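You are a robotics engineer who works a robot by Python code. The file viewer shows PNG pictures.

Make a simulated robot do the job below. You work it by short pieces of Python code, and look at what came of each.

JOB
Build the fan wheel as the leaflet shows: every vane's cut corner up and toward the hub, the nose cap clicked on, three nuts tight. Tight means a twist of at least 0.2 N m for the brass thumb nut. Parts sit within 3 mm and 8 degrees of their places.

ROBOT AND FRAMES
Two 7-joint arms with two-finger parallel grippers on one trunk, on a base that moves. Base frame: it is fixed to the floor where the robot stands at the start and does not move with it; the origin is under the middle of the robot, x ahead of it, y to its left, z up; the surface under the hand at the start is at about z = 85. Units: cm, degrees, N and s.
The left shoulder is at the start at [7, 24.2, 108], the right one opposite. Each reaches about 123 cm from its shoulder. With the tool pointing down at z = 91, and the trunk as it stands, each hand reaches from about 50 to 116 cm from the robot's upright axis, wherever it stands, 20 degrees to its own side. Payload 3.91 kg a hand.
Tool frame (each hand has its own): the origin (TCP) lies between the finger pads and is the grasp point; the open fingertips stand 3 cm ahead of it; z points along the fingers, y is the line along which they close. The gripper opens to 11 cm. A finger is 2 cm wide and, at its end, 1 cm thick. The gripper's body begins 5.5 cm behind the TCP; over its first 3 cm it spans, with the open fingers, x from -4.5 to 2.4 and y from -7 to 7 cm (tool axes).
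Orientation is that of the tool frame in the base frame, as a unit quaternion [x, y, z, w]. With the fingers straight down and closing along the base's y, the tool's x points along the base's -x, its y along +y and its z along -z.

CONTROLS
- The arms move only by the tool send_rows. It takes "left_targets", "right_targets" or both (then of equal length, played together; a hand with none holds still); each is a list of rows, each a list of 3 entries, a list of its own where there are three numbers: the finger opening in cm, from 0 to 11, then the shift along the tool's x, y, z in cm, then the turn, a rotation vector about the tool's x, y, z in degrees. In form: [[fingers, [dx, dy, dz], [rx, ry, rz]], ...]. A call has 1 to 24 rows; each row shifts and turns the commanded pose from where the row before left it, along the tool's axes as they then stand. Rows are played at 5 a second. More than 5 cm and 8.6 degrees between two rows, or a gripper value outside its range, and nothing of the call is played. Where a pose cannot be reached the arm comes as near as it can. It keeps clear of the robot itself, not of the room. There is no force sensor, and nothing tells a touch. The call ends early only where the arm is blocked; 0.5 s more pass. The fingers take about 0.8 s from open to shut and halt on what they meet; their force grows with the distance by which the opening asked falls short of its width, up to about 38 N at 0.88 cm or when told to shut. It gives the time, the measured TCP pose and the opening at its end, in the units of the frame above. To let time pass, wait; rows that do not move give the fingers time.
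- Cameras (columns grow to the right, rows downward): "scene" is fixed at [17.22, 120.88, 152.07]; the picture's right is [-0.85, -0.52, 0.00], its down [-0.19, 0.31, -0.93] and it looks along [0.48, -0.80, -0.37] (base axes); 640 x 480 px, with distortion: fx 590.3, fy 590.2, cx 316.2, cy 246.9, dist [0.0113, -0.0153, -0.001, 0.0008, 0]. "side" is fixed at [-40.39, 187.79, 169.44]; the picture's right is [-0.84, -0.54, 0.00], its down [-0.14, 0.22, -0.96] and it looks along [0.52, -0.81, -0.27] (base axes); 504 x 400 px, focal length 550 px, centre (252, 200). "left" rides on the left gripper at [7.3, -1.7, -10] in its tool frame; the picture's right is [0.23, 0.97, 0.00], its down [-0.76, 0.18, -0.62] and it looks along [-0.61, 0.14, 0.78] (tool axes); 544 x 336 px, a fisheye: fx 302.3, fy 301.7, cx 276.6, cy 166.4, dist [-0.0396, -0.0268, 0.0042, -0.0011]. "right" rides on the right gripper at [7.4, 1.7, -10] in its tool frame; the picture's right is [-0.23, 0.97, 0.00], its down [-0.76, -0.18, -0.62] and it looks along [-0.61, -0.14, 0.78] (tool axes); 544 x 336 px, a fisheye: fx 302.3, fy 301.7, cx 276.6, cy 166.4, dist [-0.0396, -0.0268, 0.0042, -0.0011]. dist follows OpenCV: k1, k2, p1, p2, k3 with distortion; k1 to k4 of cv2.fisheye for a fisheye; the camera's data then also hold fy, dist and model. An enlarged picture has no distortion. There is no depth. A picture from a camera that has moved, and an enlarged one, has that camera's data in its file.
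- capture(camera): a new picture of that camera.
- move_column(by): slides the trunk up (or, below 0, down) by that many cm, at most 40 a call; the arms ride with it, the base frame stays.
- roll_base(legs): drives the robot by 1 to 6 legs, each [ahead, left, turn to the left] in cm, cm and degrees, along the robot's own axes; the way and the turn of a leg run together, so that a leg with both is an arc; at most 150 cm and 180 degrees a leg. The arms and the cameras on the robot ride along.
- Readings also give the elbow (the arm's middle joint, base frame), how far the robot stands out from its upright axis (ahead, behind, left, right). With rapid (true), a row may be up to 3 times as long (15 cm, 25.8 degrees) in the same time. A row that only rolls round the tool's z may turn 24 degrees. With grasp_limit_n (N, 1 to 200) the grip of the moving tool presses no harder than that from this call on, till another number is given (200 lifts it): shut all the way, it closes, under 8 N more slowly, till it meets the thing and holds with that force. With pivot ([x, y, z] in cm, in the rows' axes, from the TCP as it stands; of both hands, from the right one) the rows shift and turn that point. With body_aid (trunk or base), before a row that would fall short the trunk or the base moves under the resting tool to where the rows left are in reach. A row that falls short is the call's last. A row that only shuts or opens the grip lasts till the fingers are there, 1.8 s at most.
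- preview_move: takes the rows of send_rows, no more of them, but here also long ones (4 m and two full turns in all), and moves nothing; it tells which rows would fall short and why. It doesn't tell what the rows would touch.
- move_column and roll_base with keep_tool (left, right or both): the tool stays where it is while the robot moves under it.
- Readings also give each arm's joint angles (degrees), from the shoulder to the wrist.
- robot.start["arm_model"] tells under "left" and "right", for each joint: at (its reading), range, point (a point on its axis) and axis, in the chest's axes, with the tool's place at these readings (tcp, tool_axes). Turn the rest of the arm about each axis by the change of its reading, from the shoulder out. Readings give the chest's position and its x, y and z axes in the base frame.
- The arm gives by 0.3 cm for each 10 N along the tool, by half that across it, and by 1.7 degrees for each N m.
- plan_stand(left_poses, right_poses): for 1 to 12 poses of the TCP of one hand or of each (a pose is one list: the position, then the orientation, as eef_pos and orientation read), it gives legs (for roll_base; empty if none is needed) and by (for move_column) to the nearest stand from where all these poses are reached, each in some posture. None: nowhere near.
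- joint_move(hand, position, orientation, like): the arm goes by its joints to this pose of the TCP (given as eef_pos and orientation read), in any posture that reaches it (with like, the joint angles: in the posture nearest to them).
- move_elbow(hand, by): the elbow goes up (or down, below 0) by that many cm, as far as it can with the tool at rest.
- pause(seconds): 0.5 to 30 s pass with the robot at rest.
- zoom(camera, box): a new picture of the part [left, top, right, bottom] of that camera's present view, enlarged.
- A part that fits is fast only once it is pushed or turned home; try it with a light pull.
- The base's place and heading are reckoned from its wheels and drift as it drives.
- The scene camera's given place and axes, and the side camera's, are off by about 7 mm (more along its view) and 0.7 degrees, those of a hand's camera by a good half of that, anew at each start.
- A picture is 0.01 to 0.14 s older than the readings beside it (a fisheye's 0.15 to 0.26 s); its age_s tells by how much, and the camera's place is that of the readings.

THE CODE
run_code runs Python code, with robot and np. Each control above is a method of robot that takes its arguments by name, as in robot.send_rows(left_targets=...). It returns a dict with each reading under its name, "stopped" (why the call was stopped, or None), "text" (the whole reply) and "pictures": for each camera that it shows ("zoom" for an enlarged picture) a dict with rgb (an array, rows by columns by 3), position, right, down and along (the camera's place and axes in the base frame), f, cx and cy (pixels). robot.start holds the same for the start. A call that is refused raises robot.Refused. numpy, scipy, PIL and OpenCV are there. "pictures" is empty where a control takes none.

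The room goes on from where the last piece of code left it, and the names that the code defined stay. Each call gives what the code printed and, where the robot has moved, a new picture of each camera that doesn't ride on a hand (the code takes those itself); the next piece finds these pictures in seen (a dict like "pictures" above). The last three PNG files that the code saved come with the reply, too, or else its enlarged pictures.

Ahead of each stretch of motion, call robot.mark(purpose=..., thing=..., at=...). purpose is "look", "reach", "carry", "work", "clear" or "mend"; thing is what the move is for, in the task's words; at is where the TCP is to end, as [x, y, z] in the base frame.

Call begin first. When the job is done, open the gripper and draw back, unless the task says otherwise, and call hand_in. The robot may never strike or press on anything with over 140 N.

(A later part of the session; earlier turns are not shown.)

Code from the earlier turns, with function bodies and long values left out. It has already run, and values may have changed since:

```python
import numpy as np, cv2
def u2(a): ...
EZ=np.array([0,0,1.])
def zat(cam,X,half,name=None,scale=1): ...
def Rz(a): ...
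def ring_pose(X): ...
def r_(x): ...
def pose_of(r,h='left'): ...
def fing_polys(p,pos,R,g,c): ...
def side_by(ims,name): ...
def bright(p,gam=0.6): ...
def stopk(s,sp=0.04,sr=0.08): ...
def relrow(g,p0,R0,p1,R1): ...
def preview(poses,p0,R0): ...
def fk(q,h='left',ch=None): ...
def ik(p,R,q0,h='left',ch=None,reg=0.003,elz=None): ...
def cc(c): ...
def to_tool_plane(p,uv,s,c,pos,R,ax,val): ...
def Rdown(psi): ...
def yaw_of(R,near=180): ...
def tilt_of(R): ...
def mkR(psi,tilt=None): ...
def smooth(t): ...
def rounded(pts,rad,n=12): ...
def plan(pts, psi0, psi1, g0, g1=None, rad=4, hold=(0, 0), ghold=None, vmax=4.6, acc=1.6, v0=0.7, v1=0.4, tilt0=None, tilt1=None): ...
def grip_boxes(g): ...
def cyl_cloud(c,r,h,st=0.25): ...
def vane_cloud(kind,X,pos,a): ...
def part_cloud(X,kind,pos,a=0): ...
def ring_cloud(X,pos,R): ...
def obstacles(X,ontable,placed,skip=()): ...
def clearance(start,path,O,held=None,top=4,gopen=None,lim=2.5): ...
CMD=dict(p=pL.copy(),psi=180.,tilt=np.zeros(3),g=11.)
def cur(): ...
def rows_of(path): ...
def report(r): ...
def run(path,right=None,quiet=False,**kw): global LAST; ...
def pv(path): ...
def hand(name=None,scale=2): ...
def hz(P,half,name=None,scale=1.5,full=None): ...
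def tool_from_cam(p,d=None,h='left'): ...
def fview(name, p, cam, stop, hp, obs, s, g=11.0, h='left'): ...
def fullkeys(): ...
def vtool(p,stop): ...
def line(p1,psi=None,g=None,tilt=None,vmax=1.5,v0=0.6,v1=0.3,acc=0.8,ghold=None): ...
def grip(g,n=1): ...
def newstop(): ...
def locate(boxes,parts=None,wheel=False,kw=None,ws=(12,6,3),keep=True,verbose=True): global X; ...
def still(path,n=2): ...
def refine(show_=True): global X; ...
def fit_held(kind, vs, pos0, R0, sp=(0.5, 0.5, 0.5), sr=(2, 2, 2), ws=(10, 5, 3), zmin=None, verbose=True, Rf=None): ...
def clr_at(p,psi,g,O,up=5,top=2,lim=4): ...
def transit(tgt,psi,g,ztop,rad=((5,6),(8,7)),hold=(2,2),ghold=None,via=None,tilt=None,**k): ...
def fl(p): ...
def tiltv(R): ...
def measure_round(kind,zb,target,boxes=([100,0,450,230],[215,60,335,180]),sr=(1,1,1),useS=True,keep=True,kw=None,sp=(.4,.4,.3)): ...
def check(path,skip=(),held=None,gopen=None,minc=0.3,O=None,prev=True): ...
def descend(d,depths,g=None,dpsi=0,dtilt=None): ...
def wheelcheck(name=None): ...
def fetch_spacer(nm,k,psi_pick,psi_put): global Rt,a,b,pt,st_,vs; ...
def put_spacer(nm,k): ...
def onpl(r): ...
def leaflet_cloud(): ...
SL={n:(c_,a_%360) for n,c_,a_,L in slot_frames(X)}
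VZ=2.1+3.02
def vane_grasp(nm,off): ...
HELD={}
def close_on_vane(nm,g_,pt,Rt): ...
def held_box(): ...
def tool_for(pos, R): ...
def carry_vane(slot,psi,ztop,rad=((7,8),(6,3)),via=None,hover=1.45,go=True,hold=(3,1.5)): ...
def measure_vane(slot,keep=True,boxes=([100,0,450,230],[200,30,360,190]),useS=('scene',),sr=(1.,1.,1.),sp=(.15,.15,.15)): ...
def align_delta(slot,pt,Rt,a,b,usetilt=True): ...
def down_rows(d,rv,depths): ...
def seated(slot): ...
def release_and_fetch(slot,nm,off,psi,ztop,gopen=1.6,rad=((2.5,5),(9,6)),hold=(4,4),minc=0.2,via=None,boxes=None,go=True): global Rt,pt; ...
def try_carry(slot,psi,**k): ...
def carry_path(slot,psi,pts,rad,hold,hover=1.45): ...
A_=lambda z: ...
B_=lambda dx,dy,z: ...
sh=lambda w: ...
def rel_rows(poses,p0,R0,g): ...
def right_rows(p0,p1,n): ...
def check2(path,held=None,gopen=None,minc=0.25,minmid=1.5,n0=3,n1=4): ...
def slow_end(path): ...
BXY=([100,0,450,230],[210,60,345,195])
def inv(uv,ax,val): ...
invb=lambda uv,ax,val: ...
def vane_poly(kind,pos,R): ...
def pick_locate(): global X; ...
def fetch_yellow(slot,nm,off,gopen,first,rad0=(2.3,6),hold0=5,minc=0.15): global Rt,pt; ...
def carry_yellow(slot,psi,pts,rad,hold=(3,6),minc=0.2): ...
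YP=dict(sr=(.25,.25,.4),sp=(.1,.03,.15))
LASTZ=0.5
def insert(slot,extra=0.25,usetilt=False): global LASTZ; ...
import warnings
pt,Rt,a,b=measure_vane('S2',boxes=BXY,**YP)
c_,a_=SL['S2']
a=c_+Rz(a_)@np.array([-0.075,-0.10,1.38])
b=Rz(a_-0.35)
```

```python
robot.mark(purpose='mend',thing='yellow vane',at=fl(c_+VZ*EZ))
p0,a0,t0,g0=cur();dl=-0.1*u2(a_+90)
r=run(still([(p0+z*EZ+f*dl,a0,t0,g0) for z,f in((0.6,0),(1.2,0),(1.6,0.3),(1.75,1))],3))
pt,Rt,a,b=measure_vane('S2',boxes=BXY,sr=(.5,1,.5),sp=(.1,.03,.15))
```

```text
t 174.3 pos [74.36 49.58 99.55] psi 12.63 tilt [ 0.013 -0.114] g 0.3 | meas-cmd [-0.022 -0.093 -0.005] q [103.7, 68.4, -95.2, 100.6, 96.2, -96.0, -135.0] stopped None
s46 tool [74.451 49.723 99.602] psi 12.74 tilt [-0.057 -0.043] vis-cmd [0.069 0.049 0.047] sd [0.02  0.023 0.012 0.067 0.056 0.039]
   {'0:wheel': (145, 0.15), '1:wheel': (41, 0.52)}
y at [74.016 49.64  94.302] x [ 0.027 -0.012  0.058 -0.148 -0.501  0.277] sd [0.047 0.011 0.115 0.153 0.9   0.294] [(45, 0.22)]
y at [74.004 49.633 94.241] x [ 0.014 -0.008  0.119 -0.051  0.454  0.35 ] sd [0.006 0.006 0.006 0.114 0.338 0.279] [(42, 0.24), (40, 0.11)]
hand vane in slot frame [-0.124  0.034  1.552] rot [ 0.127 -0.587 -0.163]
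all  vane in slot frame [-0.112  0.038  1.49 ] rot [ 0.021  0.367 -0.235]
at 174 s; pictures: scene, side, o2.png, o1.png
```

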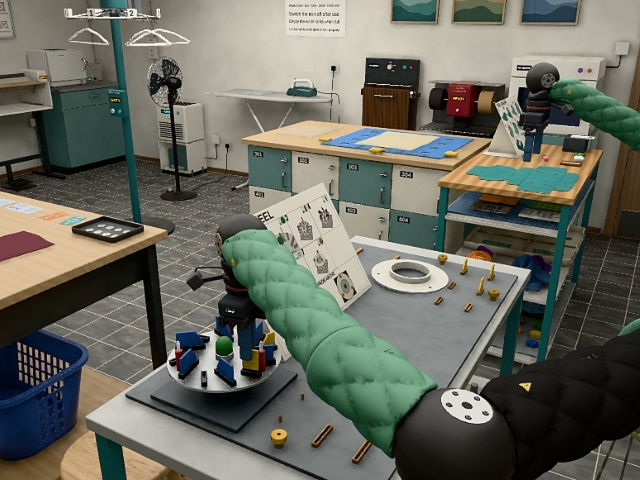

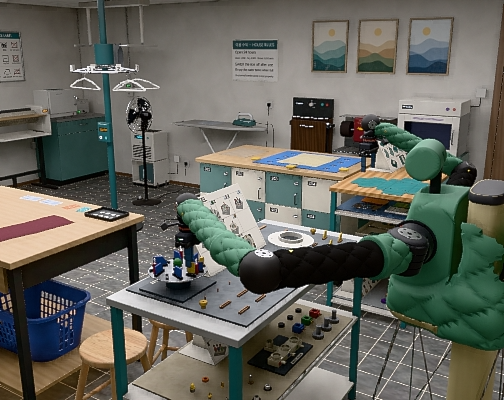

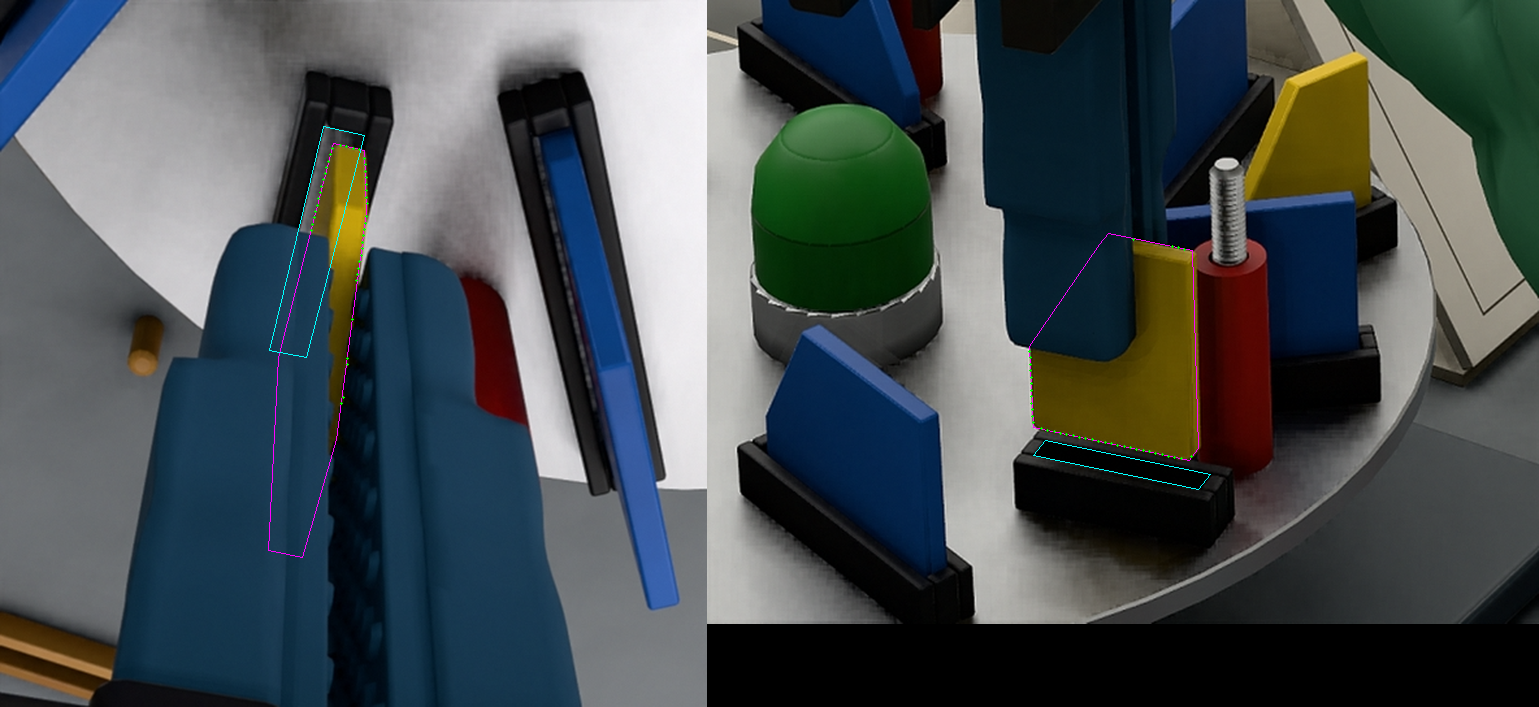

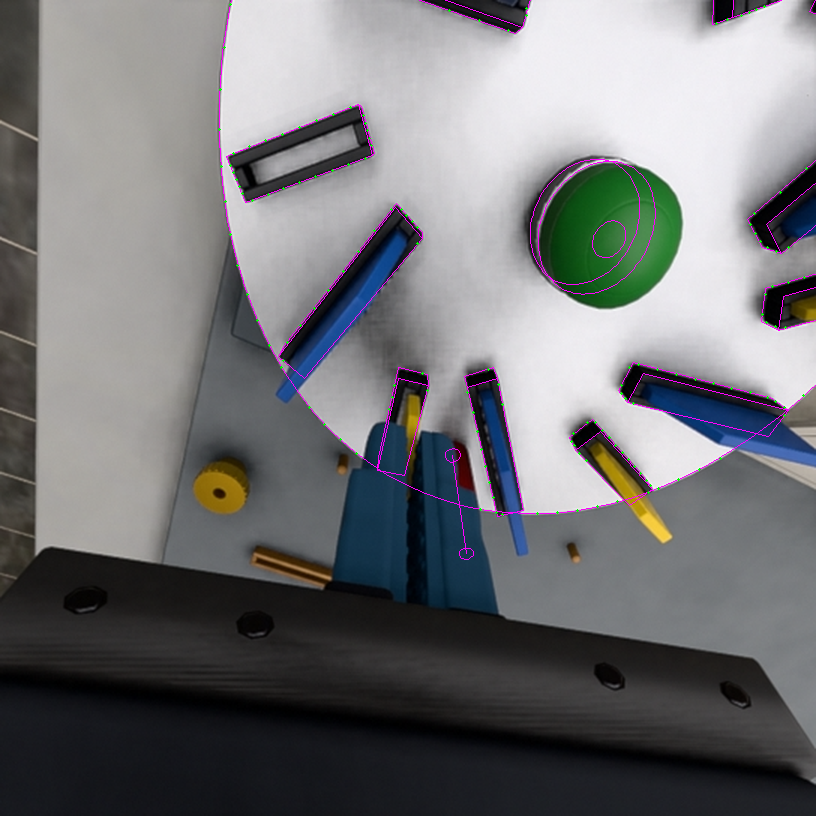

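```python
e=insert('S2')
```

```text
t 176.2 pos [74.25 49.53 98.14] psi 12.63 tilt [0. 0.] g 0.3 | meas-cmd [-0.015 -0.159  0.325] q [102.5, 68.6, -95.2, 101.1, 95.5, -95.0, -134.9] stopped None
s47 tool [74.311 49.706 98.191] psi 12.73 tilt [0.044 0.008] vis-cmd [0.046 0.017 0.376] sd [0.022 0.023 0.014 0.072 0.063 0.046]
   {'0:wheel': (135, 0.17)}
vane by the hand, in slot frame [0.031 0.014 0.08 ] arm gave 0.33
at 176 s; pictures: scene, side, w.png
```

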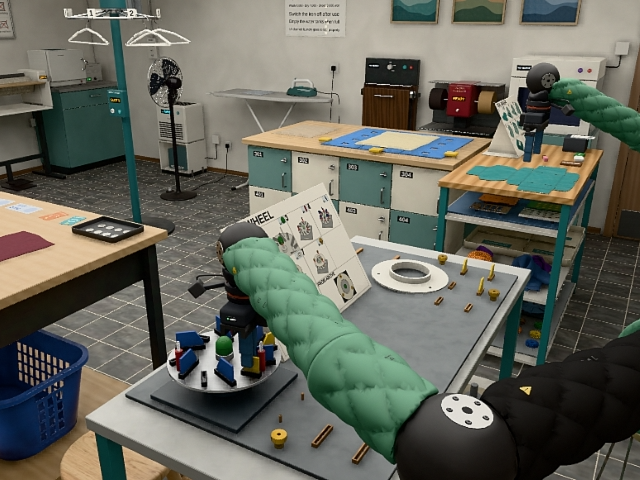

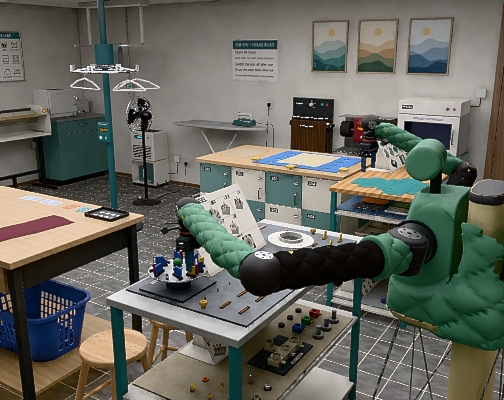

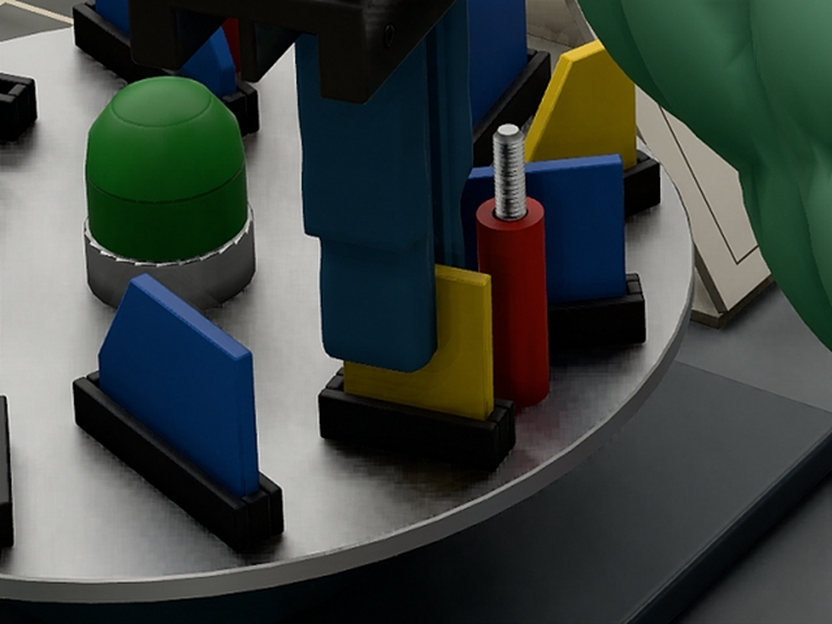

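```python
def carry_yellow(slot,psi,pts,rad,hold=(3,6),minc=0.2):
    path,at=carry_path(slot,psi,pts,rad,hold,hover=1.65);path=slow_end(path)
    check2(path,held=held_box(),gopen=0.4,minc=minc,n1=5,minmid=1.2)
    robot.mark(purpose='carry',thing='yellow vane',at=fl(at))
    r=run(still(path,4));print('elbow',r['left_elbow'])
OFF=np.array([0.05,0.02,0.03])
fetch_yellow('S2','y4',0.2,0.9,[])
OFF=np.array([-0.05,0.05,0.0])
carry_yellow('S5',192,[A_(102),B_(-9,-3,108.5),B_(0,0,104)],[(8,14),(14,5),(4,3)])
pt,Rt,a,b=measure_vane('S5',boxes=BXY,**YP)
```

```text
23 rows; clearance [('put_y3', (0.21, 'tip-', 0)), ('stud1', (0.23, 'fing+', 0)), ('put_sp2', (0.25, 'tip+', 0)), ('y4', (0.87, 'tip-', 21))]
   mid [('stud1', (2.42, 'tip-', 0))]
t 183.3 pos [ 52.79 -19.93  90.84] psi 91.13 tilt [ 0.326 -0.159] g 2.36 | meas-cmd [ 0.122 -0.135 -0.083] q [105.2, 8.7, -100.9, 114.4, 100.0, -76.4, 14.3] stopped None
elbow [59.44, 29.16, 121.34]
vanes only [ 52.712 -19.826  90.682] with ring [ 52.704 -19.798  90.756] vis-cmd [ 0.035 -0.003 -0.166] {'0:y4': (18, 0.17), '0:nut2': (42, 0.62), '0:x0': (16, 0.21), '1:y4': (18, 0.46), '1:nut2': (16, 0.89), '2:y4': (18, 0.29), '2:nut2': (41, 0.24), '2:x0': (0, nan), '3:y4': (17, 0.26), '3:x0': (137, 0.21)}
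grasp error in tool [ 0.066 -0.114 -0.166]
t 184.1 pos [ 52.58 -19.82  90.85] psi 91.13 tilt [0.486 0.005] g 0.26 | meas-cmd [ 0.026 -0.022 -0.073] q [105.2, 8.7, -100.8, 114.4, 100.1, -76.5, 14.3] stopped None
24 rows; clearance [('slotS5', (0.72, 'held', 23)), ('nut2', (1.57, 'tip-', 0)), ('put_b4', (1.62, 'tip+', 23)), ('plate', (1.64, 'held', 23))]
   mid []
t 190.3 pos [90.09 44.94 99.34] psi 191.82 tilt [-0.012  0.114] g 0.26 | meas-cmd [ 0.045 -0.132 -0.014] q [110.0, 49.9, -110.4, 78.1, 103.3, -87.8, 37.6] stopped None
elbow [42.51, 63.42, 119.7]
s49 tool [90.037 45.002 99.329] psi 192.01 tilt [0.093 0.066] vis-cmd [-0.008 -0.07  -0.025] sd [0.022 0.024 0.013 0.072 0.06  0.045]
   {'0:wheel': (124, 0.13), '1:wheel': (45, 0.36)}
y at [89.837 44.94  94.454] x [-0.036 -0.022 -0.08   0.265 -0.057  0.312] sd [0.043 0.011 0.112 0.142 0.248 0.249] [(45, 0.13)]
y at [89.895 44.968 94.302] x [-0.099 -0.007  0.072  0.399  0.035  0.297] sd [0.005 0.004 0.007 0.121 0.223 0.227] [(47, 0.2), (37, 0.26)]
hand vane in slot frame [ 0.073 -0.144  1.704] rot [-0.218 -0.296 -0.33 ]
all  vane in slot frame [ 0.136 -0.129  1.552] rot [-0.352 -0.204 -0.315]
at 190 s; pictures: scene, side, o0.png, o2.png, o1.png
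```

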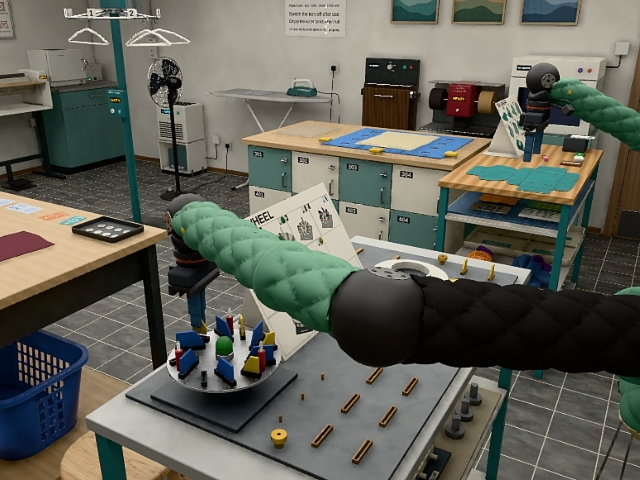

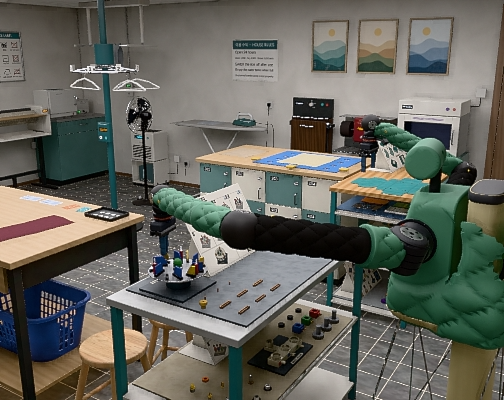

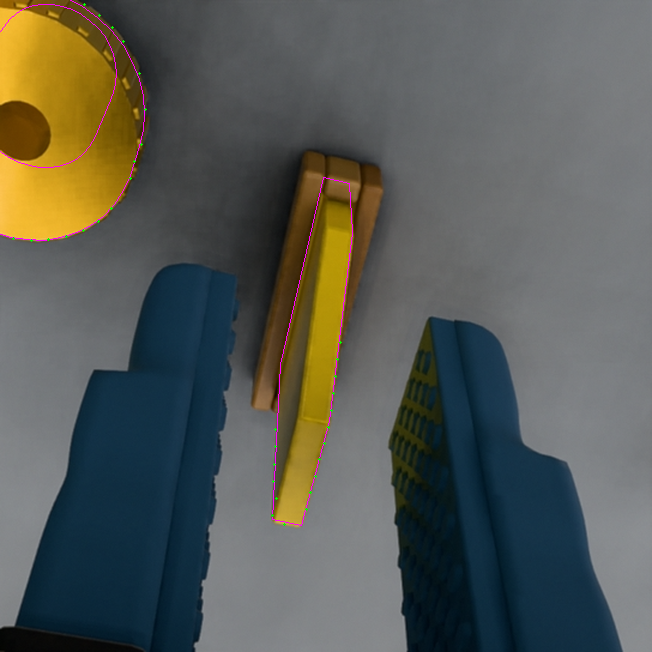

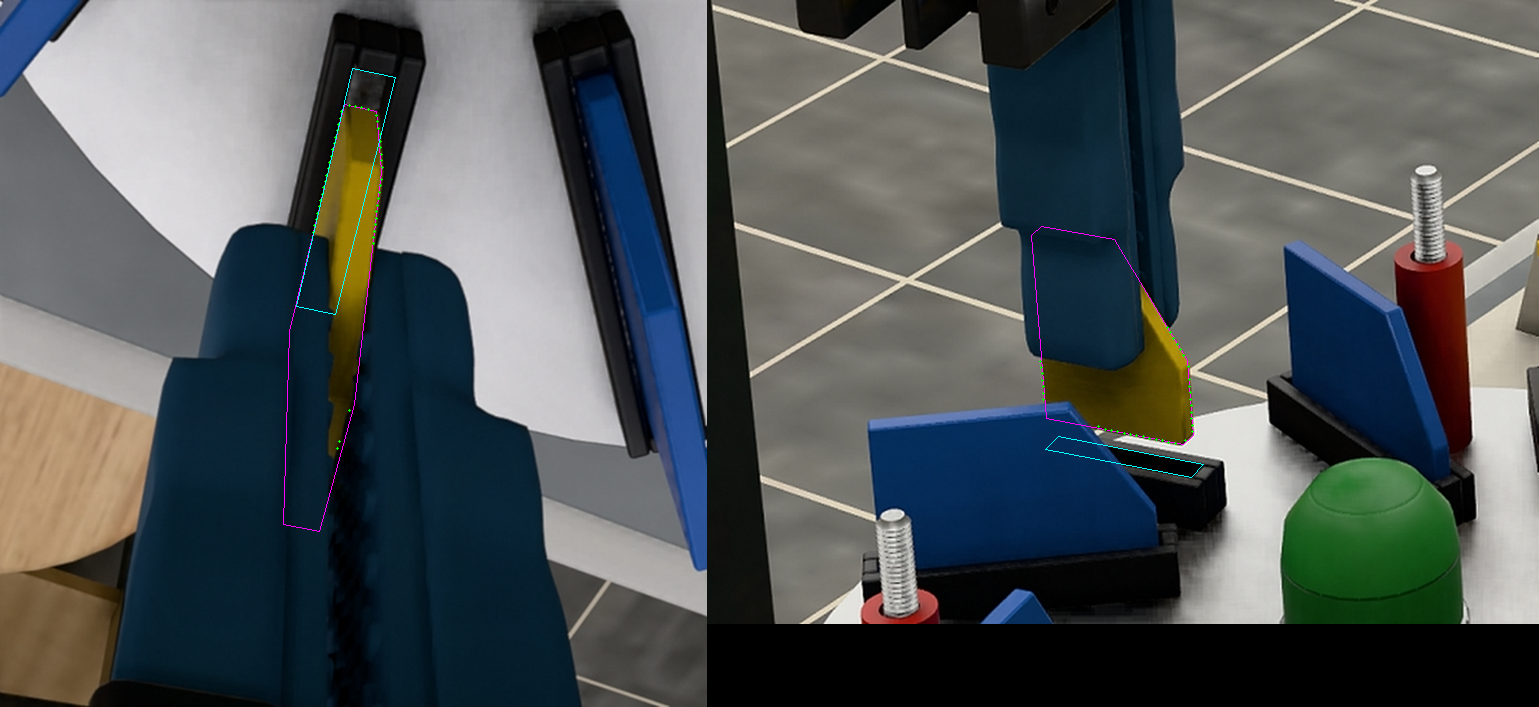

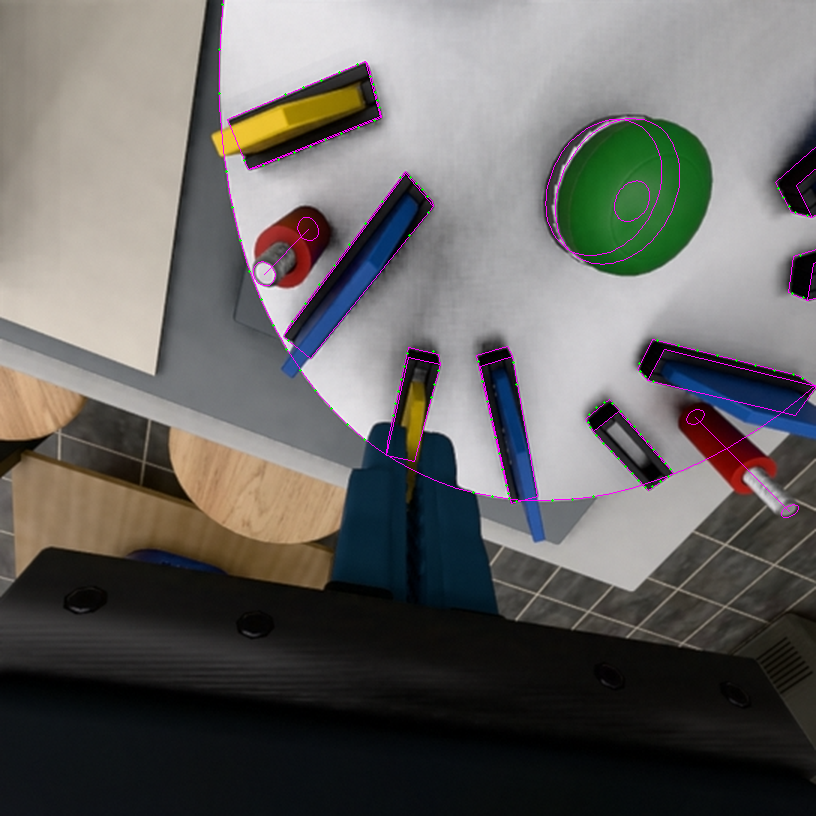

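```python
def insert(slot,extra=0.25,usetilt=False):
    global LASTZ
    z0=pt[2]-CMD['p'][2]
    d,rv,h=align_delta(slot,pt,Rt,a,b,usetilt)
    z=[0.05,0.2,0.42,0.68,0.95,1.25,h,h+extra]
    r=run(still(down_rows(d,rv,z)))
    p2,R2,vs=locate([[100,0,450,230]],parts=[],wheel=True,kw=dict(hub=False,usestud=()),keep=False)
    c_,a_=SL[slot];e=Rz(a_).T@(p2+R2@HELD['p']-c_);LASTZ=p2[2]-CMD['p'][2]-z0;print('vane by the hand, in slot frame',e,'arm gave',round(LASTZ,2))
    zat('scene',c_+2*EZ,45,'w.png',1.3)
    return e
e=insert('S5')
```

```text
t 192.4 pos [89.87 45.02 97.82] psi 192.52 tilt [0.101 0.126] g 0.26 | meas-cmd [-0.015 -0.15   0.268] q [110.1, 50.1, -111.7, 78.5, 103.6, -86.4, 38.0] stopped None
s50 tool [89.879 45.129 97.839] psi 192.52 tilt [0.075 0.012] vis-cmd [-0.006 -0.041  0.286] sd [0.023 0.025 0.017 0.075 0.066 0.05 ]
   {'0:wheel': (111, 0.1)}
vane by the hand, in slot frame [0.013 0.025 0.061] arm gave 0.31
at 192 s; pictures: scene, side, w.png
```

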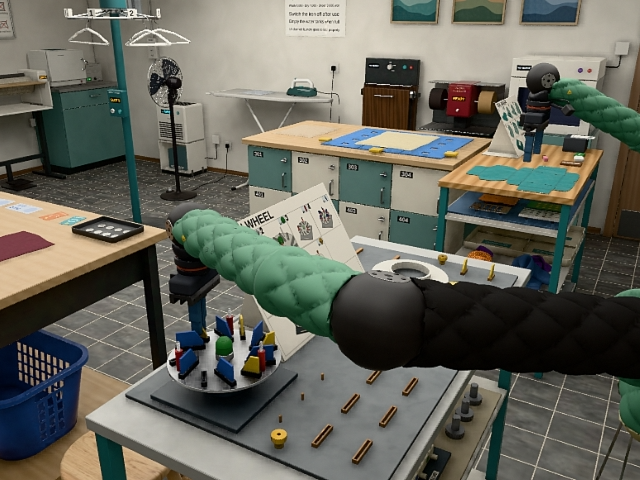

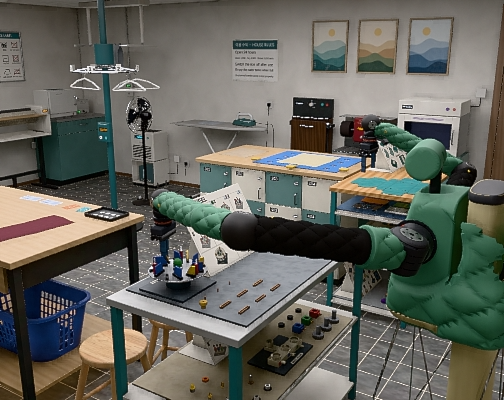

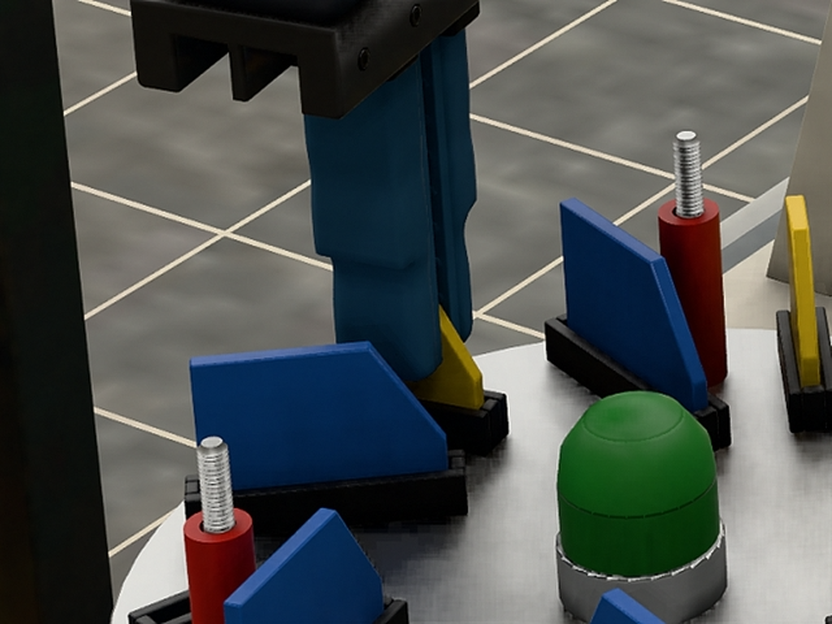

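```python
OFF=np.array([-0.01,-0.04,0.0]);OFFP=np.array([-0.02,0.03,-0.08])
fetch_yellow('S5','y5',-0.5,1.3,[(78,40,106)],rad0=(2.3,4))
OFF=np.array([0.0,-0.03,0.0])
carry_yellow('S0',252,[A_(102),B_(-7,-8,109),B_(0,0,103.5)],[(8,14),(16,6),(4,2.5)],hold=(2,5))
pt,Rt,a,b=measure_vane('S0',boxes=BXY,**YP)
```

```text
25 rows; clearance [('put_y4', (0.41, 'tip-', 0)), ('y5', (0.99, 'tip-', 23)), ('put_b4', (1.01, 'tip+', 0)), ('slotS5', (1.5, 'tip-', 0))]
   mid []
t 200.2 pos [ 60.3  -29.52  90.79] psi 91.13 tilt [0. 0.] g 2.38 | meas-cmd [ 0.015 -0.079 -0.213] q [103.5, -0.3, -100.5, 96.9, 101.8, -77.9, 6.1] stopped None
elbow [59.76, 20.21, 119.91]
vanes only [ 60.107 -29.404  90.831] with ring [ 60.117 -29.429  90.828] vis-cmd [-0.168  0.012 -0.175] {'0:y6': (29, 1.34), '0:nut3': (43, 0.29), '0:y5': (20, 0.24), '0:x0': (18, 0.12), '1:y5': (20, 0.27), '2:y6': (24, 0.48), '2:nut2': (103, 0.29), '2:y5': (19, 0.36), '2:x0': (0, nan), '3:nut3': (34, 0.13), '3:y5': (20, 0.31), '3:x0': (171, 0.15)}
grasp error in tool [ 0.015  0.148 -0.095]
t 201.0 pos [ 60.22 -29.69  90.87] psi 91.13 tilt [0.16  0.164] g 0.28 | meas-cmd [-0.213 -0.253 -0.133] q [103.4, -0.4, -100.4, 96.6, 102.0, -78.1, 5.7] stopped None
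27 rows; clearance [('stud0', (0.51, 'fing+', 26)), ('put_sp1', (0.6, 'tip+', 26)), ('slotS0', (0.73, 'held', 26)), ('put_b1', (1.58, 'tip+', 26))]
   mid []
t 207.7 pos [87.52 52.71 99.39] psi 251.77 tilt [0.186 0.134] g 0.28 | meas-cmd [-0.088  0.068 -0.036] q [116.7, 54.0, -119.8, 78.2, 106.5, -85.5, 91.4] stopped None
elbow [38.52, 66.09, 121.38]
s52 tool [87.566 52.73  99.446] psi 251.90 tilt [0.074 0.058] vis-cmd [-0.043  0.087  0.02 ] sd [0.022 0.025 0.012 0.071 0.063 0.044]
   {'0:wheel': (113, 0.14), '1:wheel': (35, 0.59)}
y at [87.735 53.228 94.464] x [-0.032 -0.011 -0.042 -0.016 -0.016  0.212] sd [0.047 0.012 0.11  0.122 0.248 0.285] [(40, 0.21)]
y at [87.738 53.252 94.394] x [-0.055 -0.007  0.027  0.026  0.032  0.36 ] sd [0.006 0.005 0.009 0.099 0.154 0.214] [(40, 0.22), (50, 0.17)]
hand vane in slot frame [0.14  0.068 1.713] rot [ 0.071 -0.129 -0.435]
all  vane in slot frame [0.164 0.073 1.644] rot [ 0.03  -0.08  -0.583]
at 208 s; pictures: scene, side, o0.png, o2.png, o1.png
```

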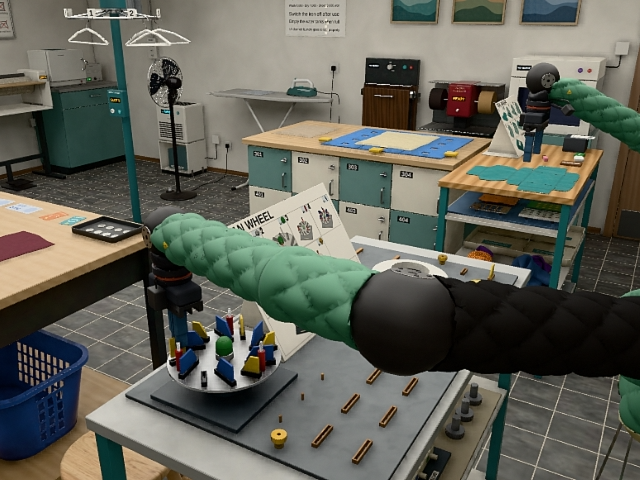

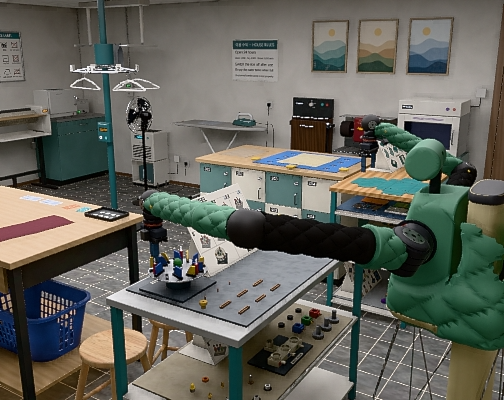

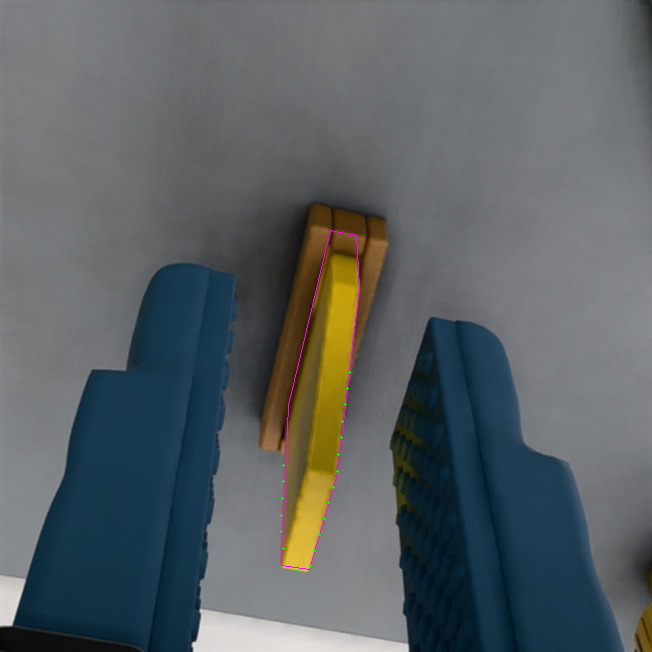

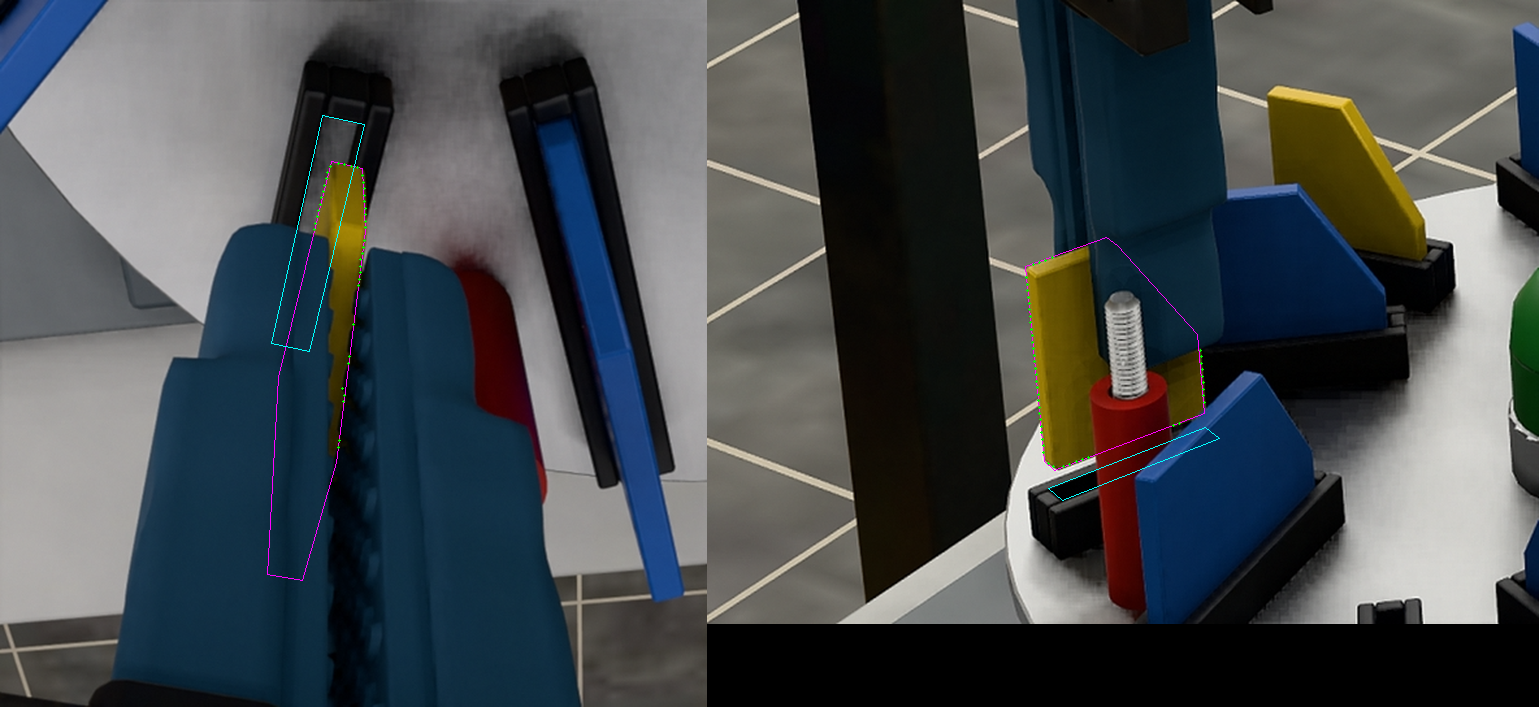

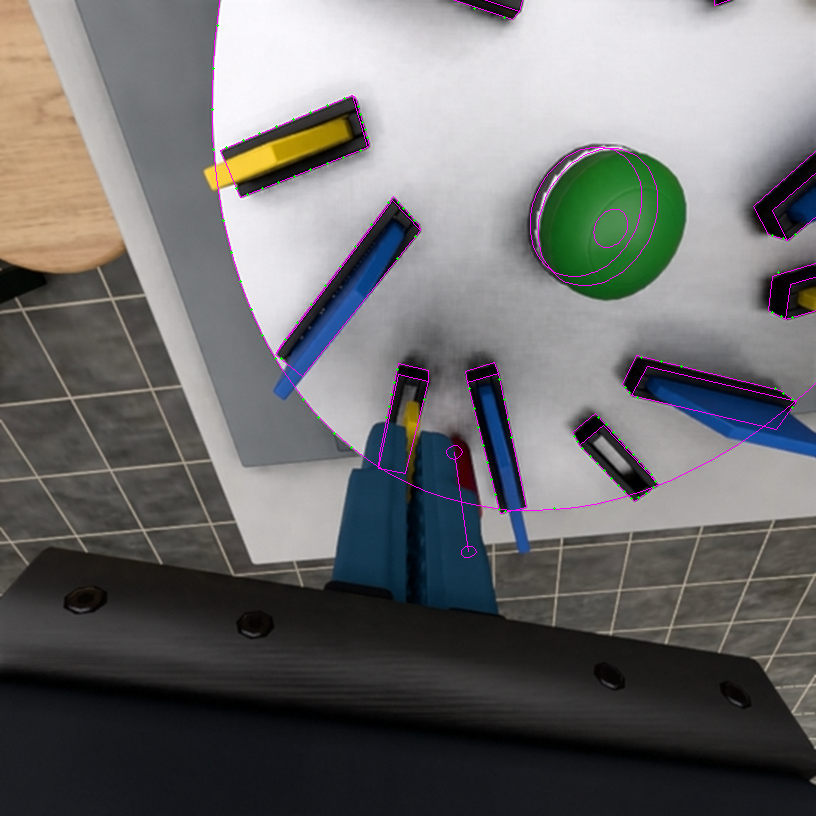

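```python
e=insert('S0')
```

```text
t 209.9 pos [87.74 52.5  97.79] psi 252.59 tilt [0.092 0.068] g 0.28 | meas-cmd [0.107 0.038 0.258] q [115.4, 54.0, -119.6, 78.4, 106.0, -84.6, 92.5] stopped None
s53 tool [87.628 52.5   97.848] psi 252.69 tilt [0.129 0.249] vis-cmd [-0.005  0.038  0.316] sd [0.023 0.025 0.018 0.074 0.066 0.051]
   {'0:wheel': (104, 0.13)}
vane by the hand, in slot frame [-0.036 -0.032  0.046] arm gave 0.3
at 210 s; pictures: scene, side, w.png
```

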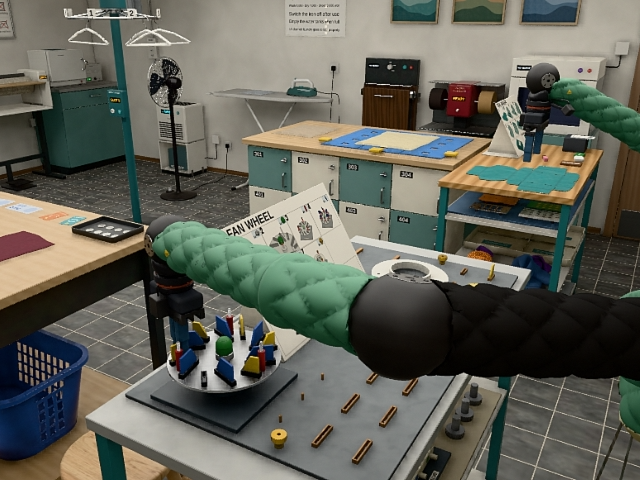

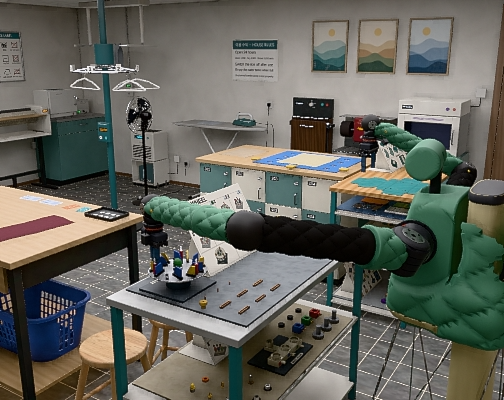

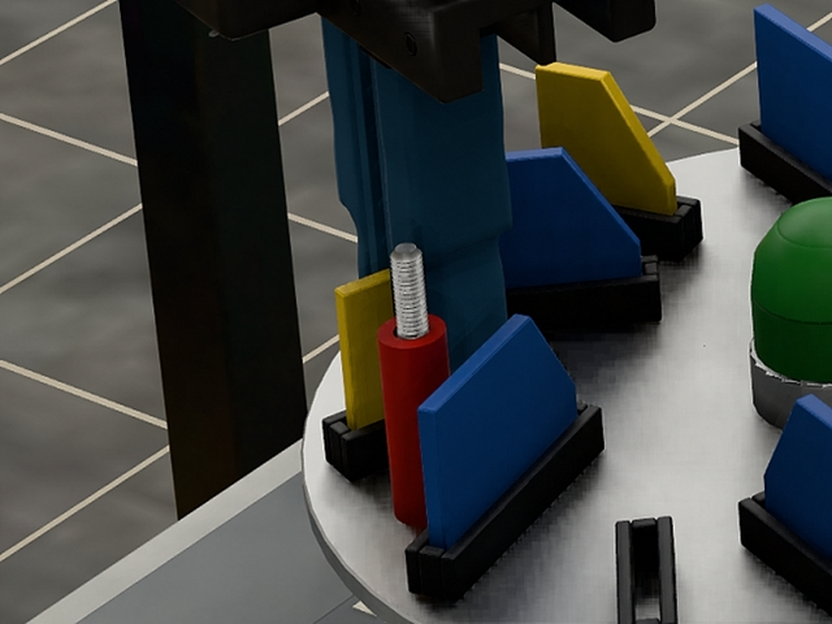

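```python
OFF=np.array([-0.01,0.04,0.02]);OFFP=np.array([-0.05,0.0,-0.12])
fetch_yellow('S0','y6',0.2,0.9,[(78,42,107)],rad0=(2.3,4))
OFF=np.array([-0.03,0.06,0.0])
carry_yellow('S1',312,[A_(102),B_(-5,-8,108.5),B_(0,0,103.5)],[(8,14),(16,6),(4,2.5)],hold=(2,4))
pt,Rt,a,b=measure_vane('S1',boxes=BXY,**YP)
```

```text
27 rows; clearance [('put_y5', (0.2, 'tip+', 0)), ('stud0', (0.38, 'fing+', 0)), ('put_sp1', (0.52, 'tip+', 0)), ('y6', (0.96, 'tip-', 26))]
   mid []
t 218.3 pos [ 52.85 -30.15  90.94] psi 91.62 tilt [ 0.244 -0.078] g 2.37 | meas-cmd [ 0.036  0.038 -0.103] q [104.7, -1.9, -100.0, 103.8, 101.6, -76.6, 14.7] stopped None
elbow [59.19, 18.61, 121.38]
vanes only [ 52.73  -30.02   90.799] with ring [ 52.729 -30.063  90.827] vis-cmd [-0.085  0.124 -0.215] {'0:y6': (19, 0.29), '0:x0': (0, nan), '1:y6': (20, 0.29), '2:y6': (20, 0.38), '2:nut2': (111, 0.45), '2:x0': (0, nan), '3:y6': (20, 0.29), '3:nut3': (28, 0.17), '3:nut2': (60, 0.44), '3:x0': (130, 0.29)}
grasp error in tool [-0.125  0.032 -0.095]
t 219.5 pos [ 52.91 -30.08  90.94] psi 91.46 tilt [0.324 0.004] g 0.29 | meas-cmd [ 0.065  0.107 -0.103] q [104.6, -1.9, -99.9, 103.6, 101.8, -76.7, 14.4] stopped None
33 rows; clearance [('slotS1', (0.72, 'held', 32)), ('put_b2', (1.62, 'tip+', 32)), ('plate', (1.64, 'held', 32)), ('slotL2', (1.85, 'held', 32))]
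   mid []
t 228.0 pos [79.92 55.38 99.51] psi 312.10 tilt [-0.047 -0.105] g 0.29 | meas-cmd [0.107 0.02  0.085] q [122.2, 62.6, -122.9, 89.2, 104.2, -86.2, 154.1] stopped None
elbow [31.44, 70.59, 121.13]
s55 tool [79.922 55.493 99.467] psi 312.16 tilt [-0.09  -0.015] vis-cmd [0.109 0.133 0.042] sd [0.021 0.024 0.013 0.07  0.06  0.043]
   {'0:wheel': (118, 0.17), '1:wheel': (38, 0.41)}
y at [79.979 55.494 94.428] x [-0.029 -0.032  0.015 -0.004 -0.024  0.125] sd [0.043 0.011 0.112 0.137 0.248 0.251] [(43, 0.1)]
y at [79.912 55.529 94.238] x [-0.1   -0.006  0.204  0.163 -0.019 -0.348] sd [0.025 0.004 0.063 0.12  0.248 0.165] [(43, 0.33), (35, 0.27)]
hand vane in slot frame [-0.001 -0.195  1.677] rot [-0.128 -0.124 -0.307]
all  vane in slot frame [ 0.069 -0.169  1.487] rot [-0.294 -0.12   0.167]
at 228 s; pictures: scene, side, o0.png, o2.png, o1.png
```

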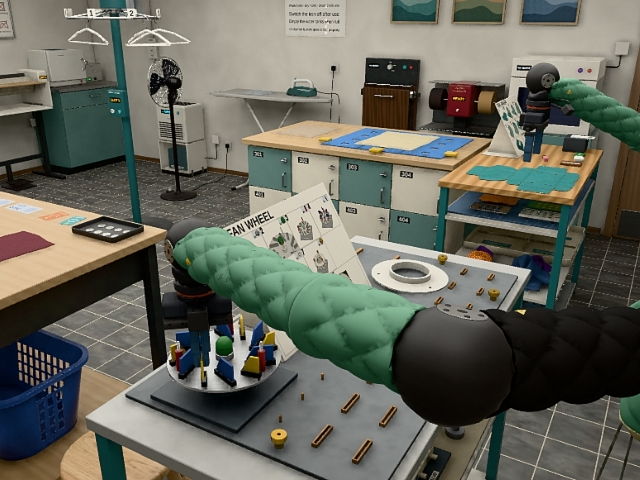

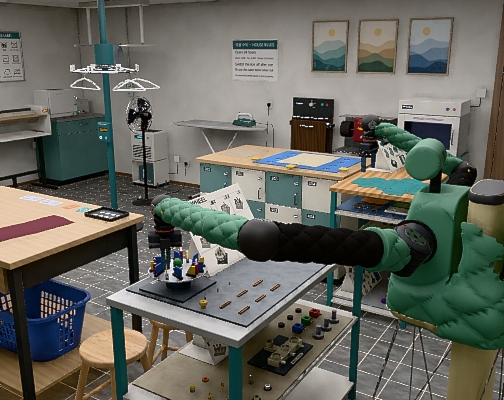

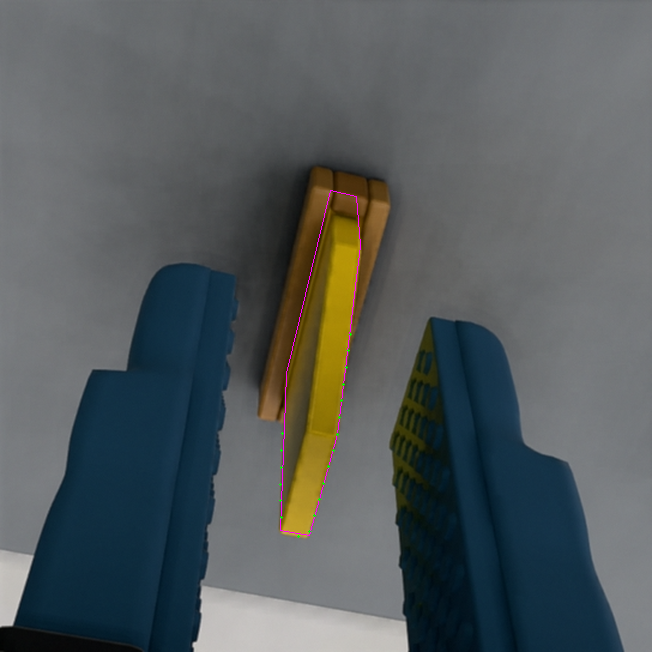

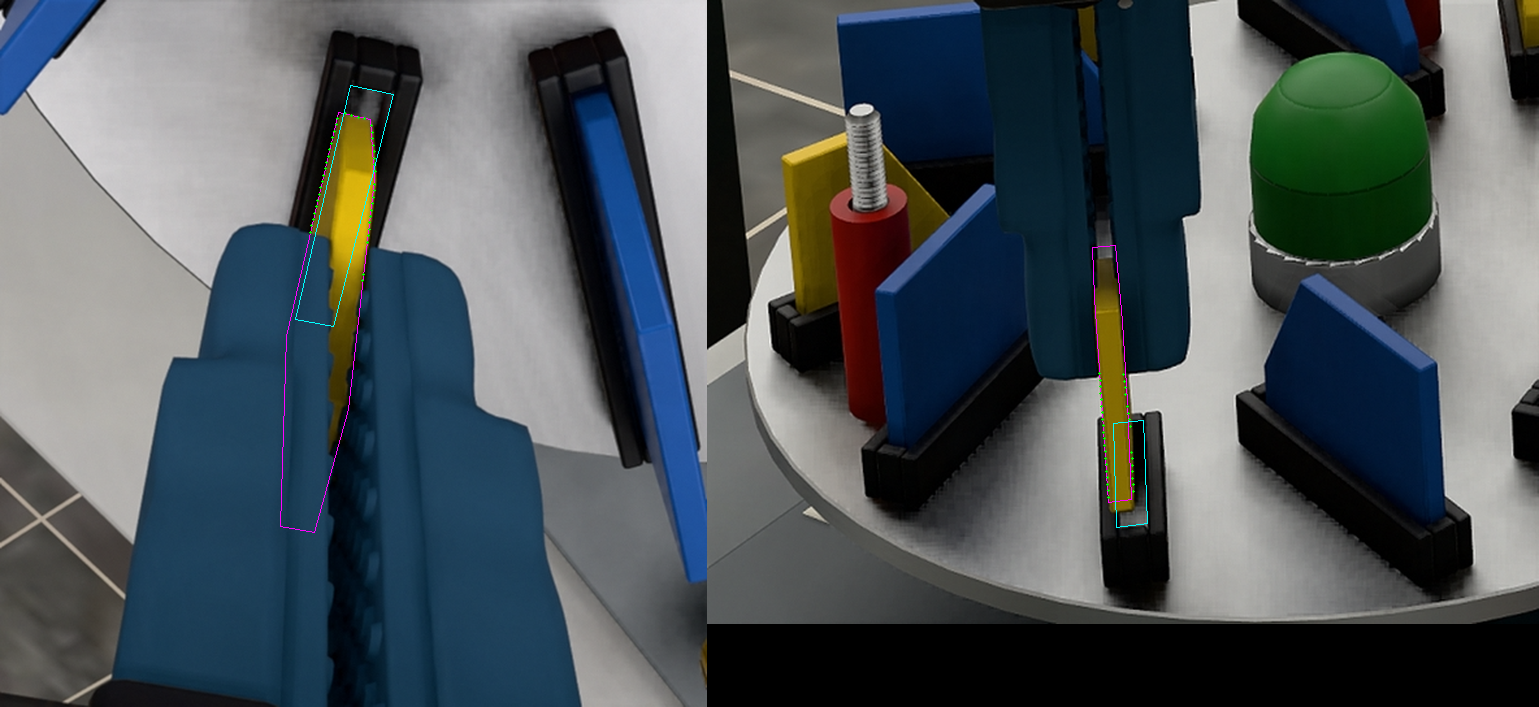

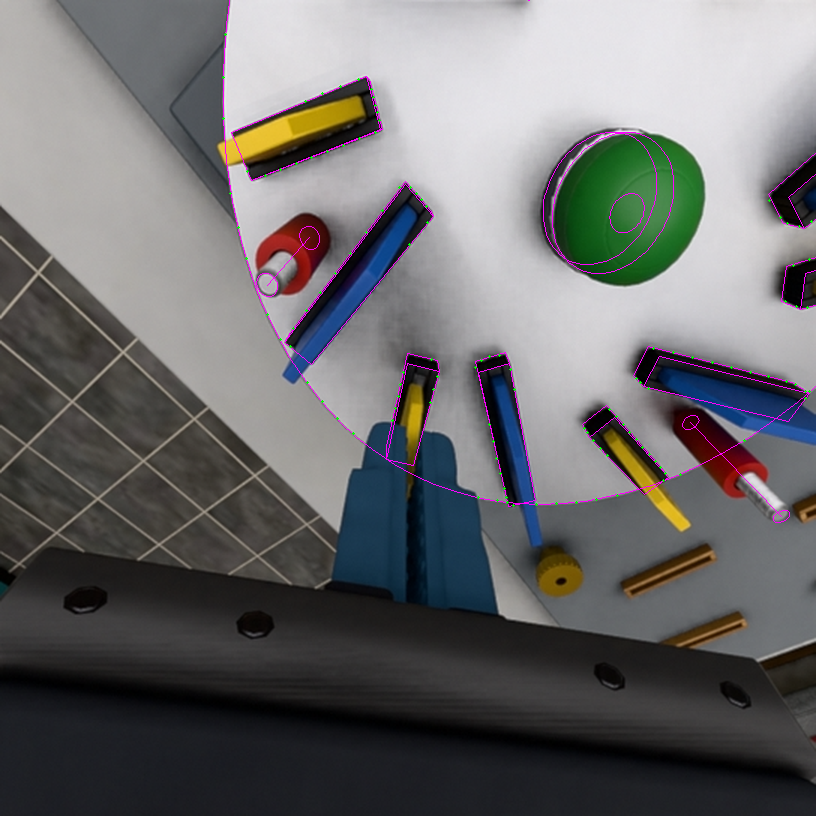

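```python
HELD['p']=HELD['p']+np.array([-0.16,0,0.36])
pt,Rt,a,b=measure_vane('S1',boxes=BXY,keep=False,sr=(.25,.6,.4),sp=(.1,.03,.15))
```

```text
s56 tool [79.922 55.493 99.467] psi 312.16 tilt [-0.091 -0.014] vis-cmd [0.109 0.133 0.041] sd [0.021 0.024 0.013 0.071 0.06  0.043]
   {'0:wheel': (117, 0.17), '1:wheel': (37, 0.41)}
y at [79.884 55.562 94.133] x [ 0.016 -0.007 -0.051  0.066 -0.207  0.406] sd [0.044 0.011 0.112 0.134 0.571 0.251] [(46, 0.2)]
y at [79.854 55.573 94.057] x [-0.012  0.007  0.025  0.139 -0.282  0.034] sd [0.013 0.003 0.018 0.111 0.538 0.106] [(43, 0.35), (39, 0.17)]
hand vane in slot frame [ 0.113 -0.17   1.382] rot [-0.197 -0.306 -0.588]
all  vane in slot frame [ 0.141 -0.156  1.306] rot [-0.269 -0.382 -0.216]
at 228 s; pictures: o2.png, o1.png
```

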